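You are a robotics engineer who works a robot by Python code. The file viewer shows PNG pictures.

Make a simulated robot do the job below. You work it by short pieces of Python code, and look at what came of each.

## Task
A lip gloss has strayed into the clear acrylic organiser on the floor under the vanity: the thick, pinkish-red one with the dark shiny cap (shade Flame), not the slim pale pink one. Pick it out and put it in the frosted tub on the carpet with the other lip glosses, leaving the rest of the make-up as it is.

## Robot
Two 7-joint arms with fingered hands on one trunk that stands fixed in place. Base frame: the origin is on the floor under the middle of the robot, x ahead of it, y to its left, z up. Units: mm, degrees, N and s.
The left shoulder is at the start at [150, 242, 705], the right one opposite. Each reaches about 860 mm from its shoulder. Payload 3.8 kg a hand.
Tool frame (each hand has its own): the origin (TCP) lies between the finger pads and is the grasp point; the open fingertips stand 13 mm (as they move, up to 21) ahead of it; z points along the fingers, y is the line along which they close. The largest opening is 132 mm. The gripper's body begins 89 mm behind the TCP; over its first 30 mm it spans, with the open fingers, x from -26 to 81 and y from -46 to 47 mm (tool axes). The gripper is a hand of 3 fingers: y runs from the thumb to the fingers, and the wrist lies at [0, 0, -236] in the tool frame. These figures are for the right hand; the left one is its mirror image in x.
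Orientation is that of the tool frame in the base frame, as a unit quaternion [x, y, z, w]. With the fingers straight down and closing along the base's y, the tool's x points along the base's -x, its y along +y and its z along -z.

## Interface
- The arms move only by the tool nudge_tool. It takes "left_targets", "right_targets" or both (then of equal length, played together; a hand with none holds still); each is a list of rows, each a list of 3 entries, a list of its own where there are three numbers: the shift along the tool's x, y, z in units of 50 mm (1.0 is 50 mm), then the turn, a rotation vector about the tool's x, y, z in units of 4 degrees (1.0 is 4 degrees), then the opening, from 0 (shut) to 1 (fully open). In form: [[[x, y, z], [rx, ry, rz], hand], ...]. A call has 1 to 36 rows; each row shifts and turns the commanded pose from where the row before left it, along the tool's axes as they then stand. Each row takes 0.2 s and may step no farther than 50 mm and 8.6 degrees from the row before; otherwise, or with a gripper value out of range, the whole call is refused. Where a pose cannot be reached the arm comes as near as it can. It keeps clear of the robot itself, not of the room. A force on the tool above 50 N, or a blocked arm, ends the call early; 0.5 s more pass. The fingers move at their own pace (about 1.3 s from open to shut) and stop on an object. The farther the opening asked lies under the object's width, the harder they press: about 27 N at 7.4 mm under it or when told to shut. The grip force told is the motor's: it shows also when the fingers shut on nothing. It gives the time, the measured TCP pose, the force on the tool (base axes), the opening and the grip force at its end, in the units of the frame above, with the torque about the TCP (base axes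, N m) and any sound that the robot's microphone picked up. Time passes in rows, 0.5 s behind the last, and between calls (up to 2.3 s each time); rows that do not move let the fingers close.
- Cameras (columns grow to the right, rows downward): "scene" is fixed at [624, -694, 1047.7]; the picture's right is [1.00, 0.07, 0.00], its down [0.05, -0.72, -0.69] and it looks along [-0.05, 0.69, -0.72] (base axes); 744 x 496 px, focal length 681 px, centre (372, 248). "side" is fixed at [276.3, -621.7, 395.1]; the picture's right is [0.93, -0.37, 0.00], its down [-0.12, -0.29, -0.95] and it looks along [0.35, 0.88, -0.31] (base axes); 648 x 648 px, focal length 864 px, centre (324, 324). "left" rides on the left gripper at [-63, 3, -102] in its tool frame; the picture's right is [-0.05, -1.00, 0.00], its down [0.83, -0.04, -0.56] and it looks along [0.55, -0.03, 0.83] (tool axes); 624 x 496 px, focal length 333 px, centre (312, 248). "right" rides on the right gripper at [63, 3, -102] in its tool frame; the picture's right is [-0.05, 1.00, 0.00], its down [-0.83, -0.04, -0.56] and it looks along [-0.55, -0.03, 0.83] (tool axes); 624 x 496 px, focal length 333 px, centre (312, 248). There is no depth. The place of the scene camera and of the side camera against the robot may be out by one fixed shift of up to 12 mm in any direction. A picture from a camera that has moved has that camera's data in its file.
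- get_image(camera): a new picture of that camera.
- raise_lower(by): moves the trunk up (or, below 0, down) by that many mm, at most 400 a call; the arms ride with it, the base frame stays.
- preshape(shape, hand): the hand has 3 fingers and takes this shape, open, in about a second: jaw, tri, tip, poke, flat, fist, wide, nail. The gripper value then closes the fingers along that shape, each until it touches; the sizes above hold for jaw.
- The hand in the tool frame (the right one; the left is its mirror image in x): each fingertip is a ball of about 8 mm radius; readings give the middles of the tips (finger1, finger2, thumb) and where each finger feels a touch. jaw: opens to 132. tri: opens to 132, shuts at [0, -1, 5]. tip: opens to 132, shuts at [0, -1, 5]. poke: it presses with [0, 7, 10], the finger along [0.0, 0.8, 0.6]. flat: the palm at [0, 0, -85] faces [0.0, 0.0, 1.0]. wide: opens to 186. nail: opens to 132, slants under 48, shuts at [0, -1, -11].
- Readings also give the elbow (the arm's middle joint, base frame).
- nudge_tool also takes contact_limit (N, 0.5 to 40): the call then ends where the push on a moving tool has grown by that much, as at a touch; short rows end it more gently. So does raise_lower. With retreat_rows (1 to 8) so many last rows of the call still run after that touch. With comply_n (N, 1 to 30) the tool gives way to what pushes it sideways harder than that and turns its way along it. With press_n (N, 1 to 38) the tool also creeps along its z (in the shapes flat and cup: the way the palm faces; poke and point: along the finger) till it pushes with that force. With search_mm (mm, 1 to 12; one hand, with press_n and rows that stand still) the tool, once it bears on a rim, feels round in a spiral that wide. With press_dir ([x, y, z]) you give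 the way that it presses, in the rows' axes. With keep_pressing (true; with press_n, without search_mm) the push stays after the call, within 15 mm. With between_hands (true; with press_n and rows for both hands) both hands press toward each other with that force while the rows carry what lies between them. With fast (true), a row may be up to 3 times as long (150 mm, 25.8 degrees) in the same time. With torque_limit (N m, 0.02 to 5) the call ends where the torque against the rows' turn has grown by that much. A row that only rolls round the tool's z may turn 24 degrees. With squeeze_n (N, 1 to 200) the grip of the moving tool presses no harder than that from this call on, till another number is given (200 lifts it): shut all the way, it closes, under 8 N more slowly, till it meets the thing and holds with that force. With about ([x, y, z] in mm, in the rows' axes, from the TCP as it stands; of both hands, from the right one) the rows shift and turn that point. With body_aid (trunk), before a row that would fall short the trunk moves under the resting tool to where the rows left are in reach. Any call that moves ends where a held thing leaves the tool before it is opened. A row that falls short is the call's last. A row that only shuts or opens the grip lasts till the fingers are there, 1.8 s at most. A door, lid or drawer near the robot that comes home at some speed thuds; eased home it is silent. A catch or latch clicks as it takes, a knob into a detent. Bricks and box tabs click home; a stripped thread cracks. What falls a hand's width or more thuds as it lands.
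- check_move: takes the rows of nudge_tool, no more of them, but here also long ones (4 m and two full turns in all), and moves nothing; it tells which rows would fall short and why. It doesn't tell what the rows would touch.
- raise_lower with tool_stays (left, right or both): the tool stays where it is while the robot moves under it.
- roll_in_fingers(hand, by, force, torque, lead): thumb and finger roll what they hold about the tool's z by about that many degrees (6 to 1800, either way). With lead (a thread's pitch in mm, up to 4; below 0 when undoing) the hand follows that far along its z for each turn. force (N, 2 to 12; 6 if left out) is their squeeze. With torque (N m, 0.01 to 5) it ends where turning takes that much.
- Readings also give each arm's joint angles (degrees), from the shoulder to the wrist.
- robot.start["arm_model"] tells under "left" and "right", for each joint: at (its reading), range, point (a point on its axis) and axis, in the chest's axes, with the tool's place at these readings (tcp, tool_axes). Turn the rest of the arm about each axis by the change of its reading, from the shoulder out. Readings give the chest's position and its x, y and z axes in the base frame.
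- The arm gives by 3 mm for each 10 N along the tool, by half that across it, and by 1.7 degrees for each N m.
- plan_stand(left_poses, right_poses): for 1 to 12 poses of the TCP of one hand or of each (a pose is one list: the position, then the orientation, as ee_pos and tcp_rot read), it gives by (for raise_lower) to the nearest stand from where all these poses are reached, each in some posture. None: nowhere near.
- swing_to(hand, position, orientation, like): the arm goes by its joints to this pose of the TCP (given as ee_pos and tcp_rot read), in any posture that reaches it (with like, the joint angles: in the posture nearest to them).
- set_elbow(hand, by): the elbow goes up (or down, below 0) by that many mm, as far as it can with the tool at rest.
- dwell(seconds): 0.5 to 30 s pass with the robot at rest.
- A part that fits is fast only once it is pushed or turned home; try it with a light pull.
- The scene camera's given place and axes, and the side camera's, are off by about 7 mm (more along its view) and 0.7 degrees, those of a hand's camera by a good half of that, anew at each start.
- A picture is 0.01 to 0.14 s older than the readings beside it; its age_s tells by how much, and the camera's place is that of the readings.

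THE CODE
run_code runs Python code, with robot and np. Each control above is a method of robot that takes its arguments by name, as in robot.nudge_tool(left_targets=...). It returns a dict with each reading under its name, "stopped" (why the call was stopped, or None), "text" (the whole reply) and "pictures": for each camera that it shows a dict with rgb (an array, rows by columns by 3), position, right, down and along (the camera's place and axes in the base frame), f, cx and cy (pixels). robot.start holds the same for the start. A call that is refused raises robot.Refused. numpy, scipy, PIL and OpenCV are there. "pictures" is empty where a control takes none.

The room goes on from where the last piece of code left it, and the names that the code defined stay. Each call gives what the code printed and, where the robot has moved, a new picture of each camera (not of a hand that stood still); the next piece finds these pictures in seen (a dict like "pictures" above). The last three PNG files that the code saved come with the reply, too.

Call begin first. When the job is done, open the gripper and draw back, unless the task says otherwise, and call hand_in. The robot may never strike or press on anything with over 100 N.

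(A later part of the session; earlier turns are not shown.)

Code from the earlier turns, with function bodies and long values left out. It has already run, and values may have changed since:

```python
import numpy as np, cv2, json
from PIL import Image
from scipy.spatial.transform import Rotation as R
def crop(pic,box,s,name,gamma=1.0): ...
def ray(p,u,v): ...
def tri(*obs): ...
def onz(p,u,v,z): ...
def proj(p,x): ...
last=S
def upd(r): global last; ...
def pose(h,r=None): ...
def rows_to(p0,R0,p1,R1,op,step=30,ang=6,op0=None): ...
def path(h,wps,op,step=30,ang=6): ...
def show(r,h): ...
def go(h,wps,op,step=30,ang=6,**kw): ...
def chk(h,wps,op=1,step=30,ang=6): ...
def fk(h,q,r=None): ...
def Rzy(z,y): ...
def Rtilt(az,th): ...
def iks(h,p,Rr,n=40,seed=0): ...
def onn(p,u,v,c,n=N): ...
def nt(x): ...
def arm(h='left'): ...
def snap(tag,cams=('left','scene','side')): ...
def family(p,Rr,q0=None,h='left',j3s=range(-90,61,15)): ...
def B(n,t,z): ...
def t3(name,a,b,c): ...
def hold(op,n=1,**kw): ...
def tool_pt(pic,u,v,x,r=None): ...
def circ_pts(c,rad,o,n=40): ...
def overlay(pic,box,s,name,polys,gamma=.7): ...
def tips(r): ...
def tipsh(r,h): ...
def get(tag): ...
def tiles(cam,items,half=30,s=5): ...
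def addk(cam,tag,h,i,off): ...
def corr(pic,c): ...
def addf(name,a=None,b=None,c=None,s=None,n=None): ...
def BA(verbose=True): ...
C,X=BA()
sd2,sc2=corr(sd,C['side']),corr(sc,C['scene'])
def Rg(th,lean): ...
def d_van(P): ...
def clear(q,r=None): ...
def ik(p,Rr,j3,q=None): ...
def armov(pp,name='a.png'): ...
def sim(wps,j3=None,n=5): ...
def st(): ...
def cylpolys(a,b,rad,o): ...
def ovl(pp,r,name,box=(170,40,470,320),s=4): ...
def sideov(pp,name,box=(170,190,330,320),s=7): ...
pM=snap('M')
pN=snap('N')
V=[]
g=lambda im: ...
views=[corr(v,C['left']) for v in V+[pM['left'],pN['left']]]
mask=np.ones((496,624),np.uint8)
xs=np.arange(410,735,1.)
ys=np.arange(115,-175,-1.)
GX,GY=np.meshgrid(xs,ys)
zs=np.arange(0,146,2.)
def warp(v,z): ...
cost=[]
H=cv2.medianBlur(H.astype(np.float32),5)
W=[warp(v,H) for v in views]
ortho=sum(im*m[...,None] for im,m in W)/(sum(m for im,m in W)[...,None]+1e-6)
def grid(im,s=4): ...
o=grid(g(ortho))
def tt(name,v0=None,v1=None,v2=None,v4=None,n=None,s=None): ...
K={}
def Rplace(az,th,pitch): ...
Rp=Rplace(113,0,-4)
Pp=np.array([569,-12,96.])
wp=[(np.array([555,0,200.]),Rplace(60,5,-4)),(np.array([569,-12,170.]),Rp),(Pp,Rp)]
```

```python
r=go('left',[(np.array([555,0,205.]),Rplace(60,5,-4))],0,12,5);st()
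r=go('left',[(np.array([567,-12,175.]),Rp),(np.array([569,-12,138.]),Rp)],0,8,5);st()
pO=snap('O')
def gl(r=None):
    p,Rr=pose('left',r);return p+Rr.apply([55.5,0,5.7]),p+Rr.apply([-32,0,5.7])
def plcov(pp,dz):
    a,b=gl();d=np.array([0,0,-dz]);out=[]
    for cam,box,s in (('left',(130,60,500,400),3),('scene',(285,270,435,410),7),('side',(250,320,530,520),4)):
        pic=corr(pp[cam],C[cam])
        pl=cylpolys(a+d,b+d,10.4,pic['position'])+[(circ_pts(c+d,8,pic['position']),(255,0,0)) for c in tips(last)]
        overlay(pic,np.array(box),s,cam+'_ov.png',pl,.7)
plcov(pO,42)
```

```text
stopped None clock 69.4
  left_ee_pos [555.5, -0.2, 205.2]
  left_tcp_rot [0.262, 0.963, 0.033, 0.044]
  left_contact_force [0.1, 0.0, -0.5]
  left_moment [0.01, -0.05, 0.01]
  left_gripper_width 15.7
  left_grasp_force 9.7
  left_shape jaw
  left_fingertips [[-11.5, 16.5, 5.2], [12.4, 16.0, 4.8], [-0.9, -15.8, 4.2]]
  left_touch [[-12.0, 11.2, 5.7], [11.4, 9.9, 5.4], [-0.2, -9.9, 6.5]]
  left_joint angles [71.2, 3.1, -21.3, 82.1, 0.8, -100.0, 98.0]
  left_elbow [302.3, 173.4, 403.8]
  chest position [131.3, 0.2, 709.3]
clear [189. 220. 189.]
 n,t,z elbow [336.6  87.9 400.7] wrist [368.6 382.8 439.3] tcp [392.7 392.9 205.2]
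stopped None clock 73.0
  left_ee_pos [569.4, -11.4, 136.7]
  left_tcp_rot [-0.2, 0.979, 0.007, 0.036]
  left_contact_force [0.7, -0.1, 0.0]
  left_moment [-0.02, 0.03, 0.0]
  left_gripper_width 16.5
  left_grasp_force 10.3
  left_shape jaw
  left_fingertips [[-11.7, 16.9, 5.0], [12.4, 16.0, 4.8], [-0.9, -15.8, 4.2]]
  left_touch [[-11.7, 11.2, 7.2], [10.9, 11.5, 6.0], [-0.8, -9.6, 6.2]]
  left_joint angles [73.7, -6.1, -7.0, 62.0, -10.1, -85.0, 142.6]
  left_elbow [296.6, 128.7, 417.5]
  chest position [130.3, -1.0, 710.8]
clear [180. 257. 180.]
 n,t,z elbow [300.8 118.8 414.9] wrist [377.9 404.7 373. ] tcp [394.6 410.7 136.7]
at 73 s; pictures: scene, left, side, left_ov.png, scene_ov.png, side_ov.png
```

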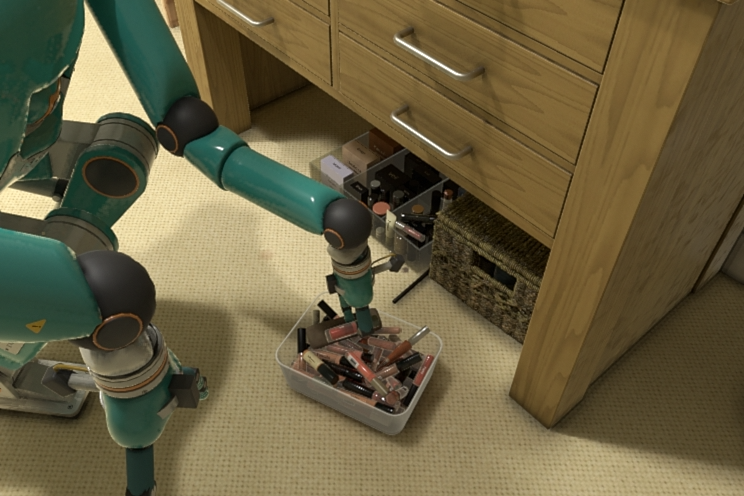

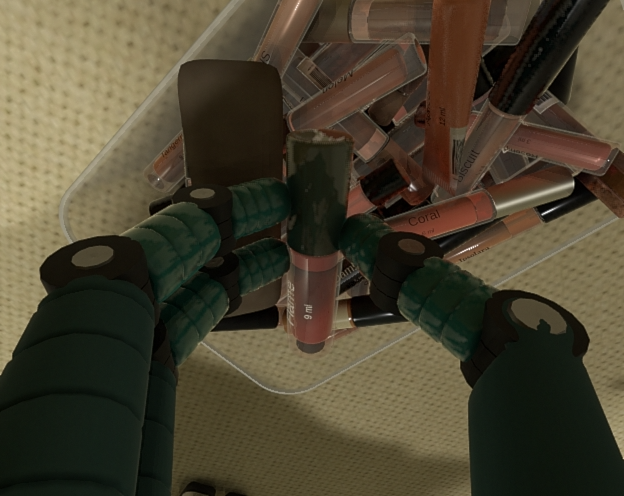

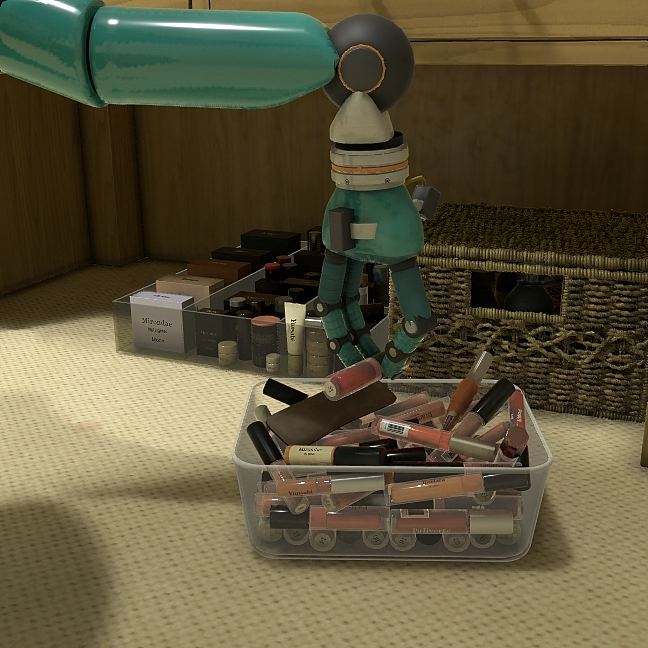

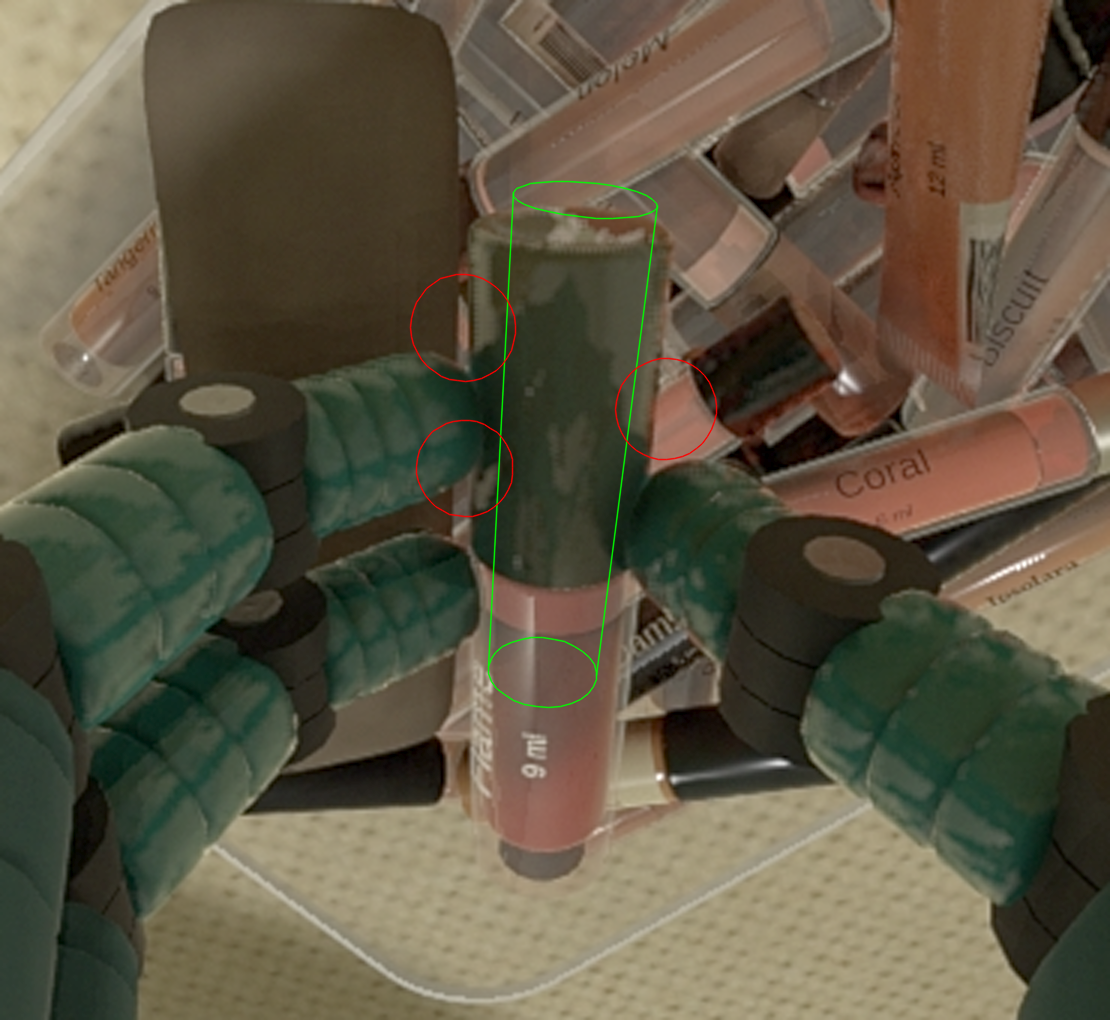

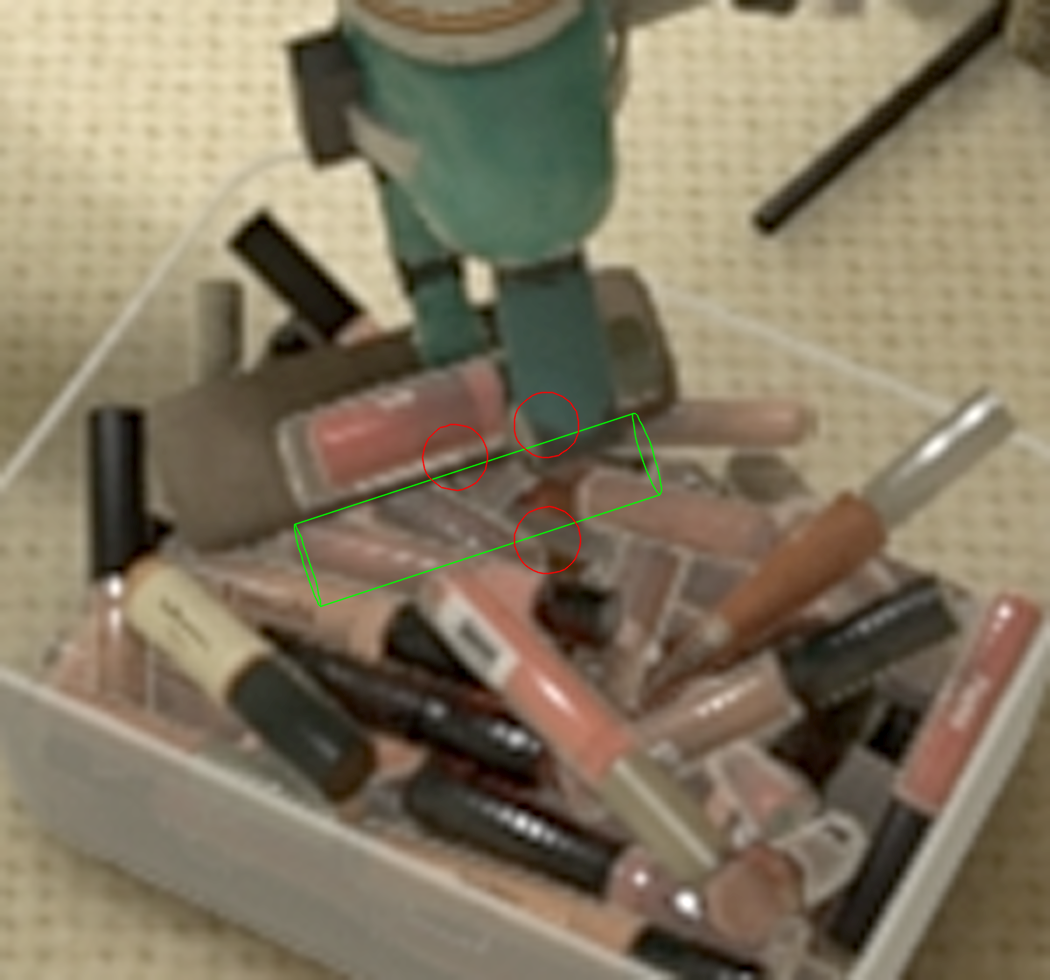

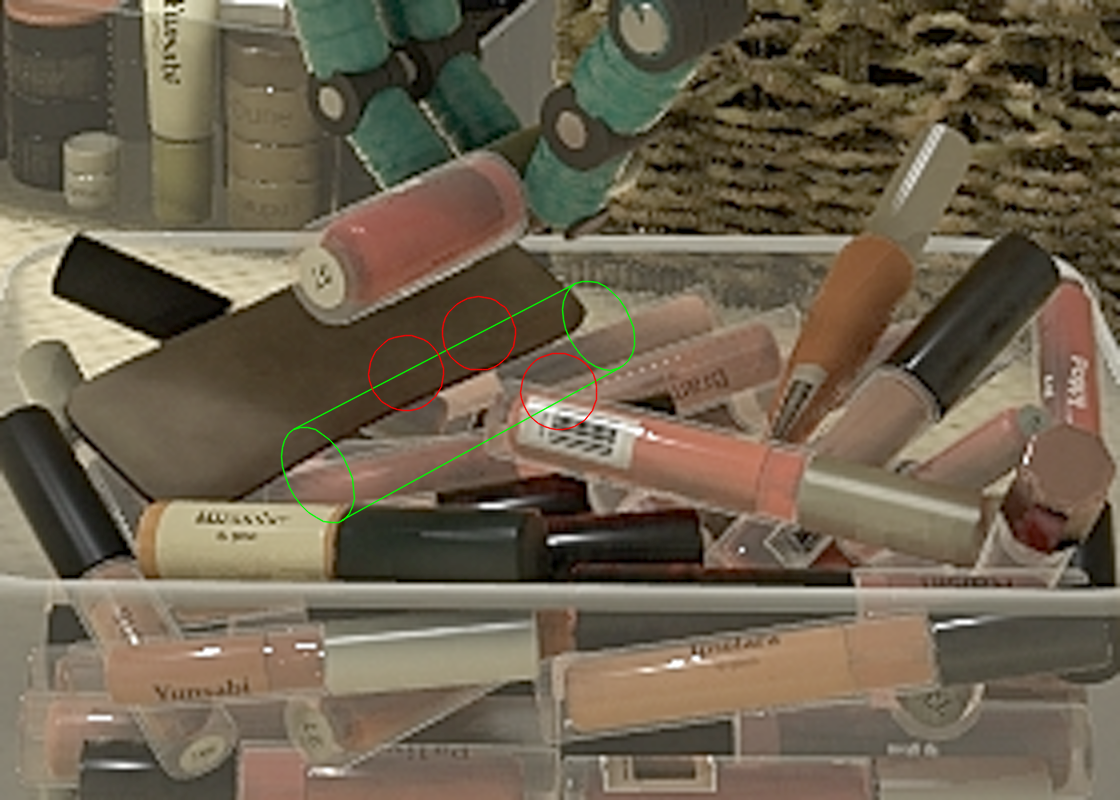

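```python
r=go('left',[(np.array([569,-12,112.]),Rp)],0,5,5,contact_limit=2.5)
if not r['stopped']:
    r=go('left',[(np.array([569,-12,90.]),Rp)],0,1.5,5,contact_limit=1.5)
pP=snap('P');plcov(pP,0)
```

```text
stopped None clock 74.5
  left_ee_pos [568.3, -12.5, 112.5]
  left_tcp_rot [-0.2, 0.979, 0.006, 0.033]
  left_contact_force [0.2, 0.8, -0.4]
  left_moment [0.01, 0.01, 0.01]
  left_gripper_width 16.5
  left_grasp_force 9.3
  left_shape jaw
  left_fingertips [[-11.7, 16.9, 5.0], [12.4, 16.0, 4.8], [-0.9, -15.8, 4.2]]
  left_touch [[-12.1, 11.0, 6.8], [11.2, 11.1, 6.2], [-0.2, -10.0, 5.1]]
  left_joint angles [75.0, -6.0, -6.3, 55.4, -9.8, -79.9, 143.2]
  left_elbow [303.2, 128.8, 418.2]
  chest position [130.3, -1.0, 710.8]
stopped stopped in row 12 (left hand): the force on the tool changed by as much as was asked; the commanded pose now lies on the row's line, as far along as the tool got clock 77.3
  left_ee_pos [569.6, -10.3, 98.3]
  left_tcp_rot [-0.2, 0.979, 0.006, 0.033]
  left_contact_force [0.3, 0.5, -0.8]
  left_moment [-0.02, -0.02, 0.03]
  left_gripper_width 16.4
  left_grasp_force 10.2
  left_shape jaw
  left_fingertips [[-11.7, 16.9, 5.0], [12.4, 16.0, 4.8], [-0.9, -15.8, 4.2]]
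  left_touch [[-11.6, 11.1, 6.5], [11.0, 11.4, 6.4], [-0.3, -10.2, 6.7]]
  left_joint angles [76.1, -5.9, -5.8, 51.0, -9.7, -76.5, 143.6]
  left_elbow [312.8, 128.3, 420.6]
  chest position [130.3, -1.0, 710.8]
at 78 s; pictures: scene, left, side, left_ov.png, scene_ov.png, side_ov.png
```

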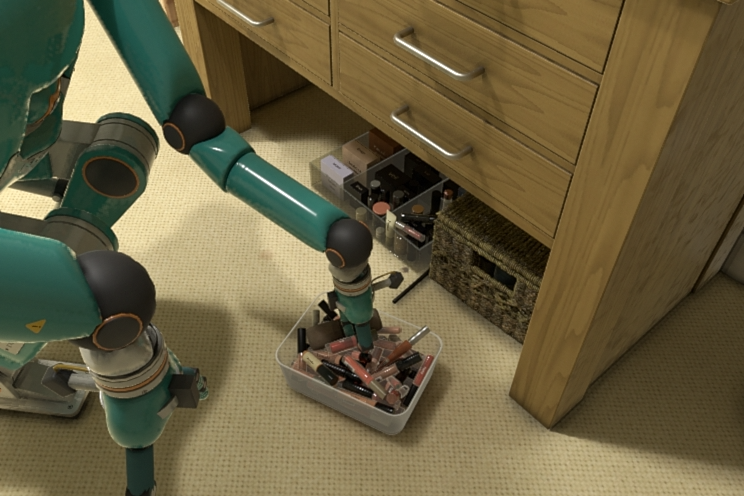

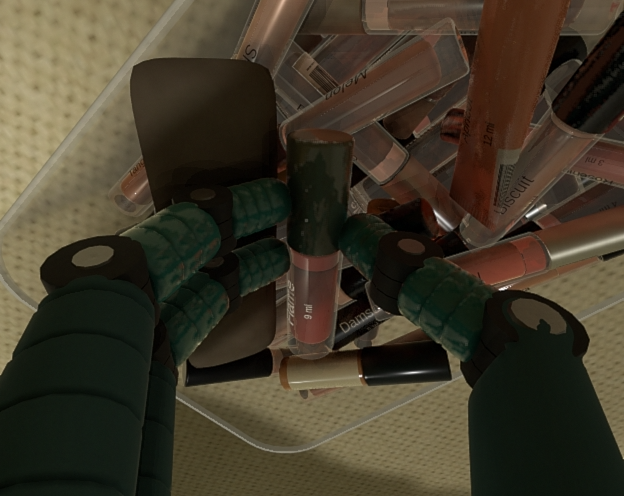

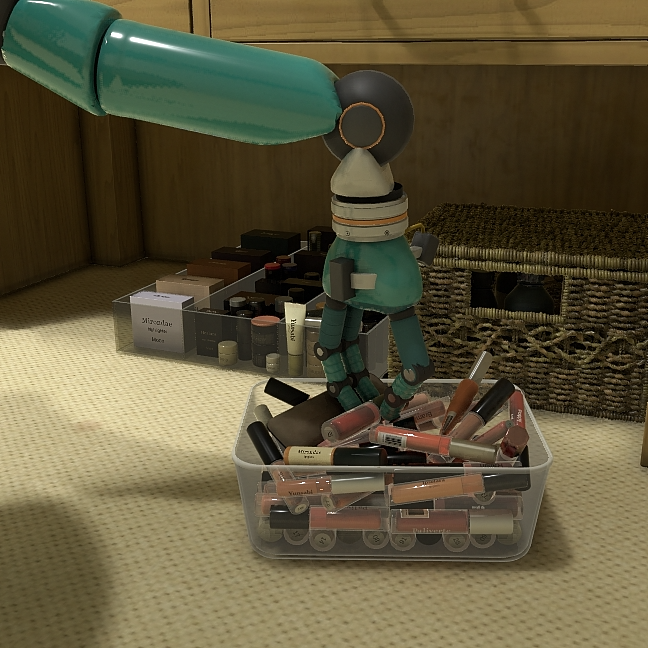

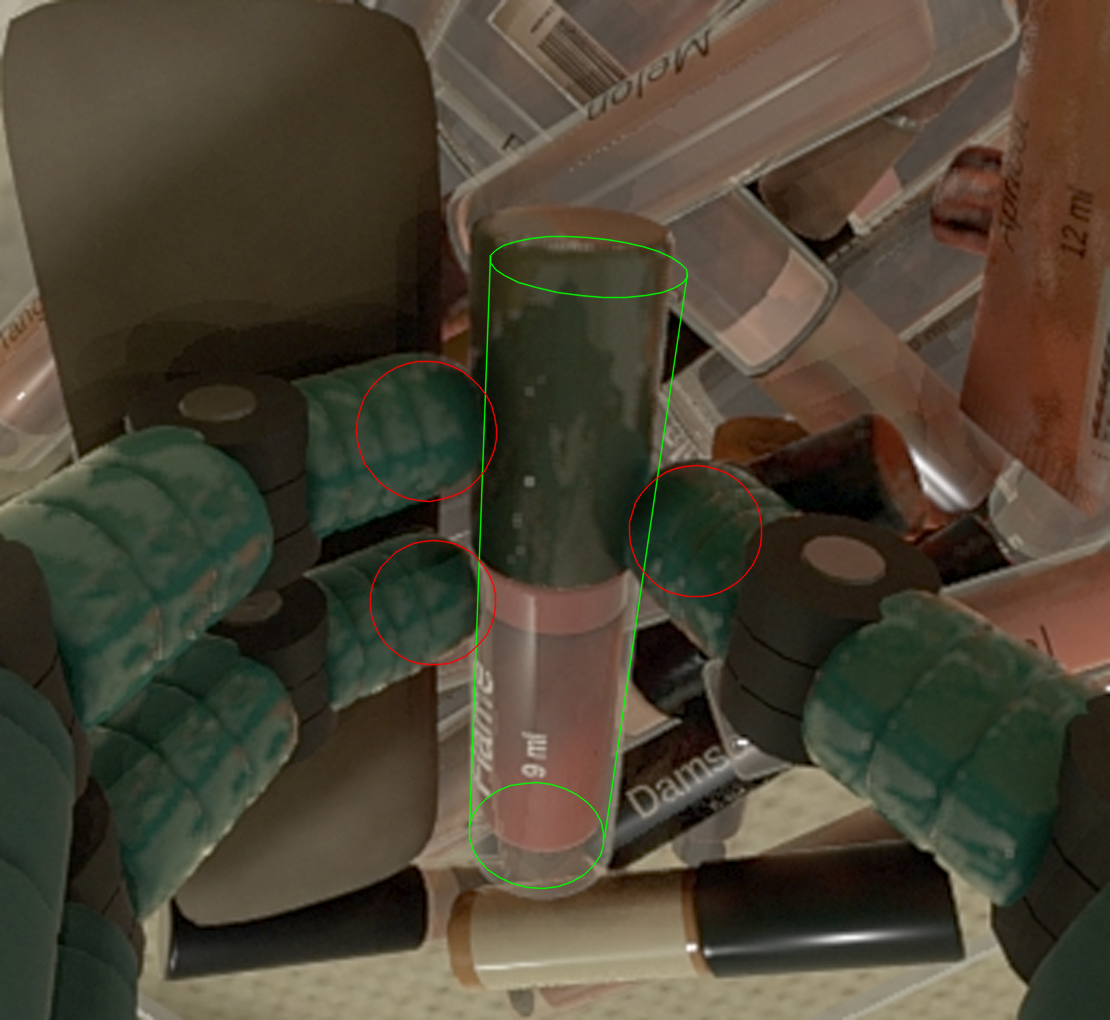

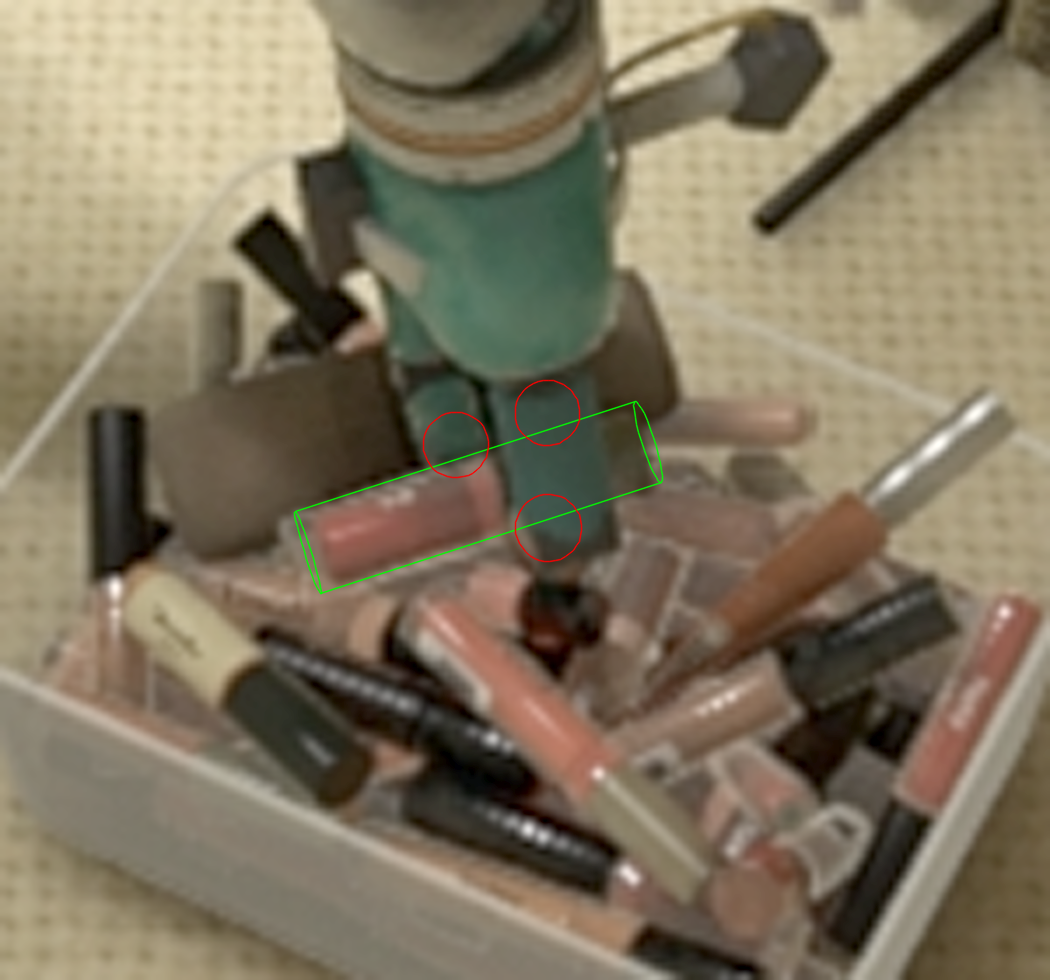

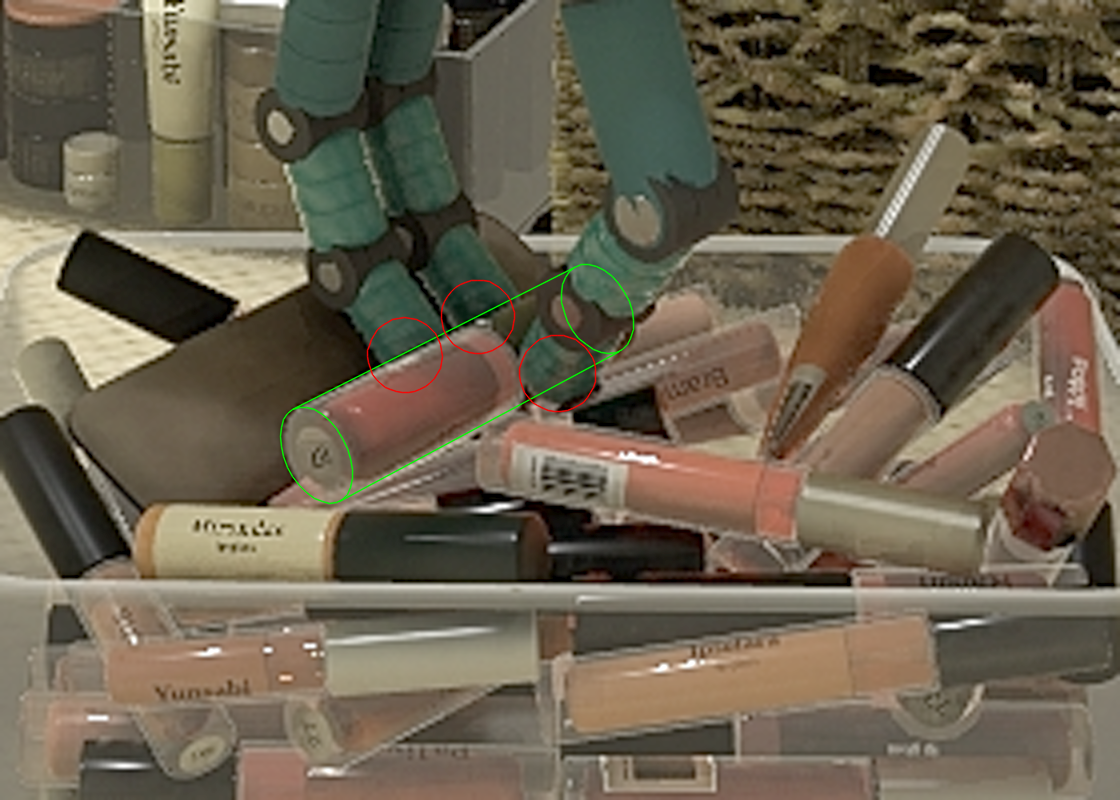

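```python
r=upd(robot.nudge_tool(left_targets=[[[0,0,0],[0,0,0],0.185]]*5));show(r,'left')
print([l for l in r['text'].split('\n') if not l.startswith('right') and not l.startswith('left_')])
pQ=snap('Q');plcov(pQ,0)
```

```text
stopped None clock 80.7
  left_ee_pos [569.6, -11.9, 99.8]
  left_tcp_rot [-0.201, 0.979, 0.007, 0.034]
  left_contact_force [0.0, 2.5, 2.5]
  left_mean force [0.06, 1.62, 0.96]
  left_moment [0.0, -0.01, 0.01]
  left_gripper_width 24.2
  left_grasp_force 0.1
  left_shape jaw
  left_fingertips [[-12.4, 19.9, 4.8], [12.4, 20.0, 5.3], [-0.6, -20.6, 3.4]]
  left_touch [None, None, [4.7, -23.2, 14.4]]
  left_joint angles [76.0, -5.9, -5.8, 51.3, -9.8, -76.7, 143.6]
  left_elbow [308.3, 126.7, 420.9]
  chest position [130.1, -1.0, 710.9]
['clock: 80.7', "left joints allow a turn about the tool's z of: [350.0, -40.0]", 'trunk travel left (down, up): [-1.0, 481.0]', 'chest position: [130.1, -1.0, 710.9]', 'chest axes: [[0.6746, 0.0, -0.7382], [0.0, 1.0, 0.0], [0.7382, 0.0, 0.6746]]']
at 81 s; pictures: scene, left, side, left_ov.png, scene_ov.png, side_ov.png
```

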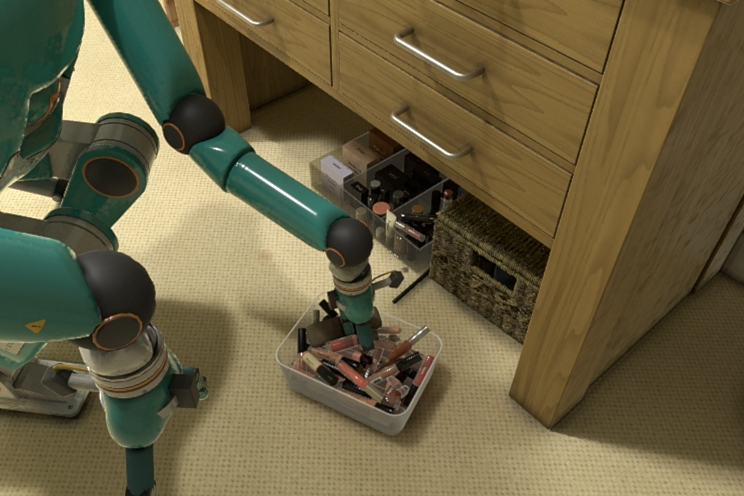

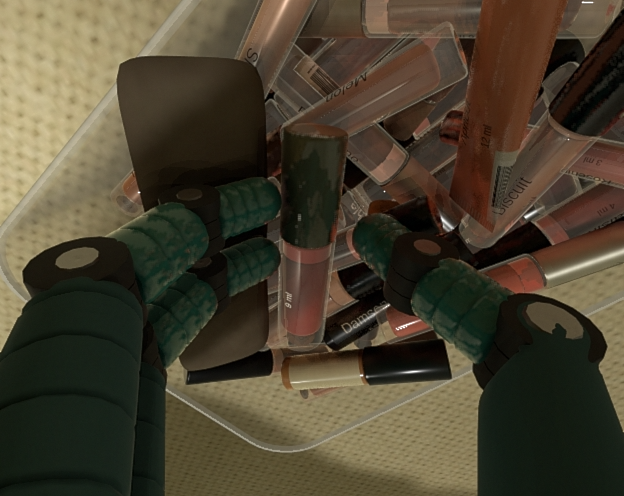

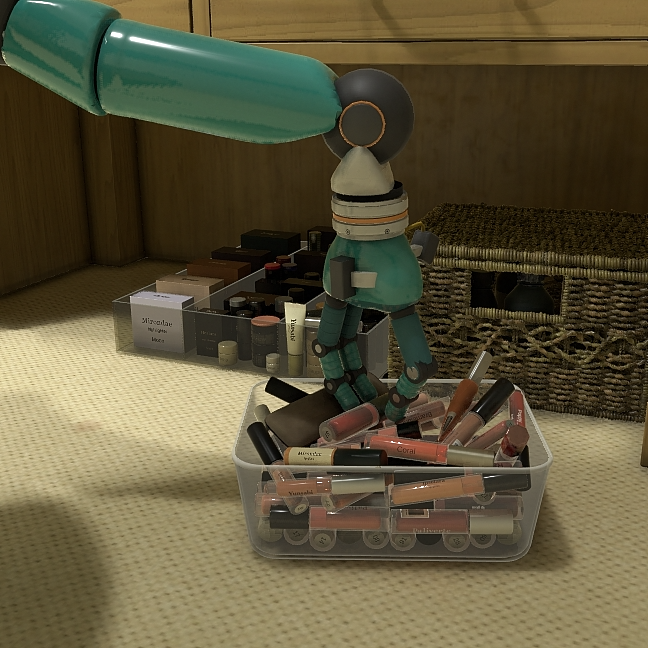

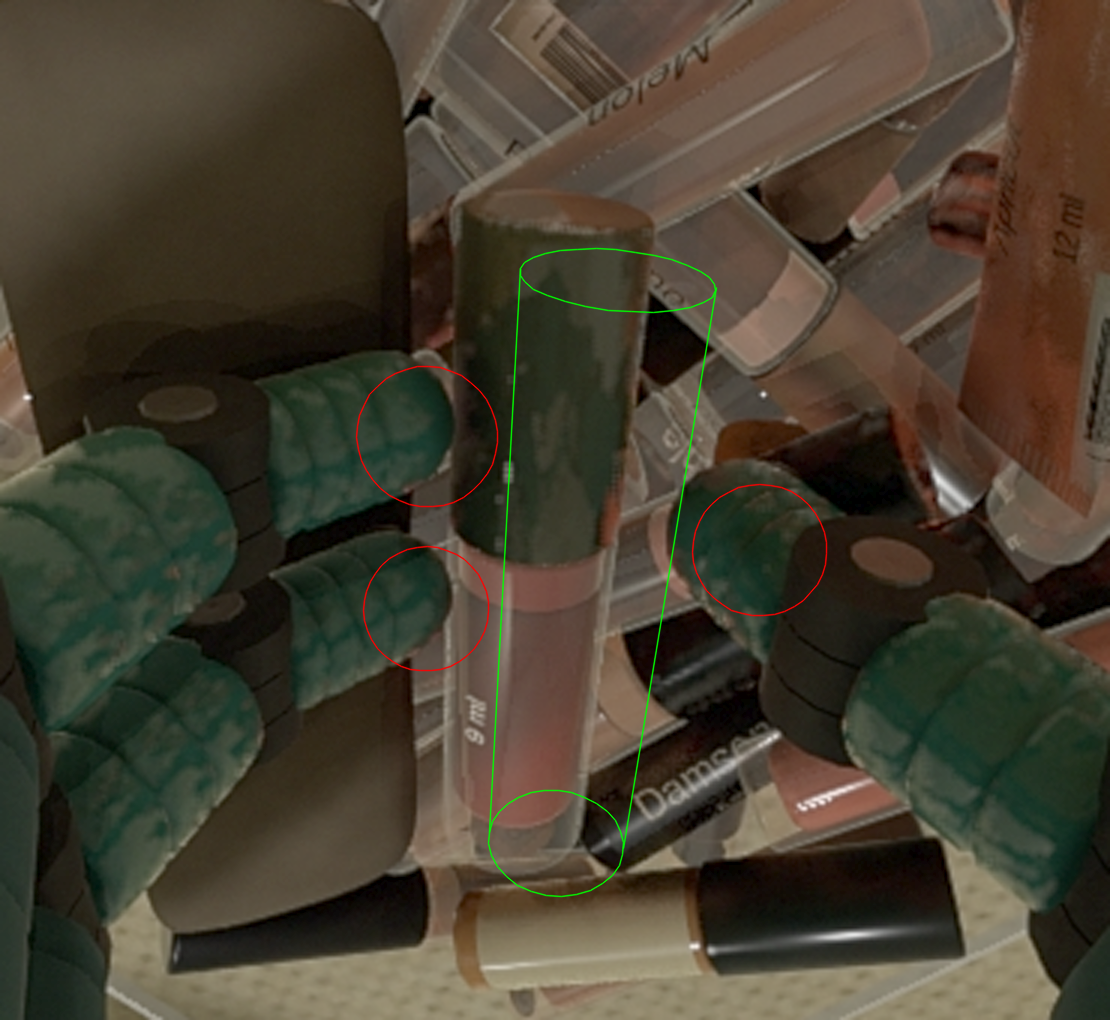

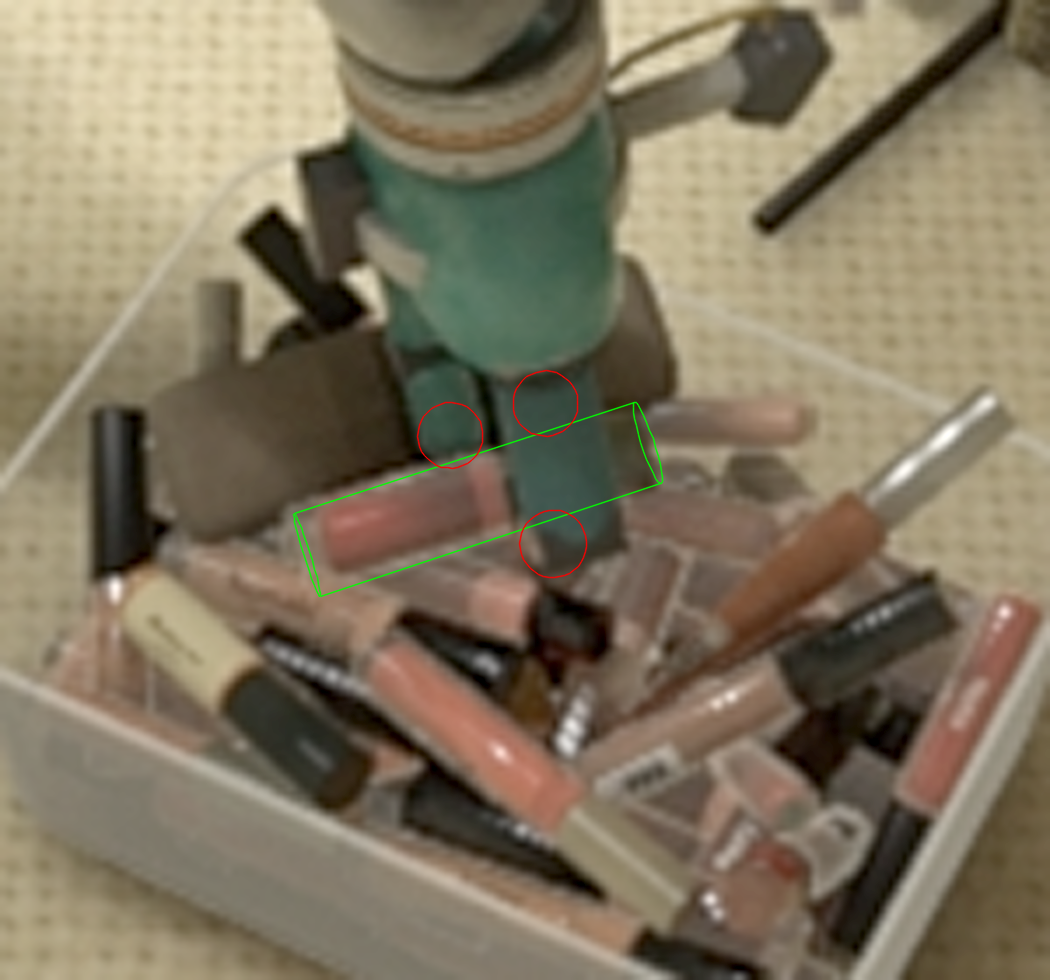

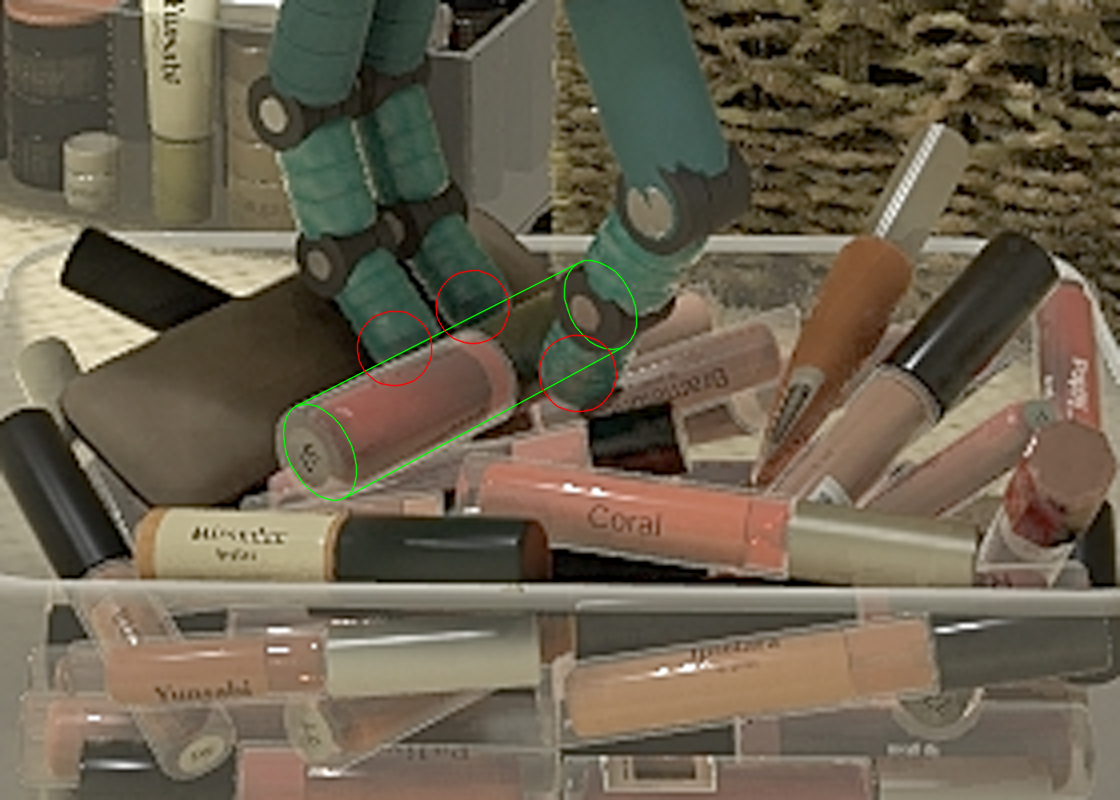

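```python
p,Rr=pose('left')
r=go('left',[(p+[0,0.5,18],Rr)],0.185,2,5)
r=go('left',[(p+[-5,5,90],Rr)],0.185,8,5);st()
r=upd(robot.dwell(seconds=2))
pR=snap('R')
crop(pR['left'],(100,20,540,380),3,'a.png',0.75)
crop(pR['scene'],(265,280,455,440),6,'b.png',0.8)
crop(pR['side'],(220,330,570,580),3.5,'c.png',0.8)
```

```text
stopped None clock 83.0
  left_ee_pos [568.6, -11.6, 117.5]
  left_tcp_rot [-0.2, 0.979, 0.008, 0.032]
  left_contact_force [-1.0, 0.1, 0.0]
  left_moment [-0.03, 0.02, 0.04]
  left_gripper_width 25.1
  left_grasp_force 0.0
  left_shape jaw
  left_fingertips [[-12.4, 19.9, 4.8], [12.4, 20.0, 5.3], [-0.2, -21.6, 3.4]]
  left_joint angles [74.7, -6.3, -6.0, 56.6, -10.2, -80.9, 142.8]
  left_elbow [303.6, 132.7, 418.3]
  chest position [130.2, -1.0, 710.9]
stopped None clock 85.4
  left_ee_pos [565.9, -7.2, 187.9]
  left_tcp_rot [-0.2, 0.979, 0.006, 0.036]
  left_contact_force [0.2, 0.1, 0.3]
  left_moment [0.0, 0.01, -0.03]
  left_gripper_width 25.1
  left_grasp_force 0.0
  left_shape jaw
  left_fingertips [[-12.4, 19.9, 4.8], [12.4, 20.0, 5.3], [-0.2, -21.6, 3.4]]
  left_joint angles [71.6, -7.3, -6.6, 74.5, -11.9, -95.3, 139.9]
  left_elbow [285.0, 128.3, 411.4]
  chest position [130.2, -1.0, 710.9]
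clear [180. 268. 180.]
 n,t,z elbow [290.4 112.  410.7] wrist [377.6 397.8 423.9] tcp [395.1 405.2 187.9]
at 87 s; pictures: scene, left, side, a.png, b.png, c.png
```

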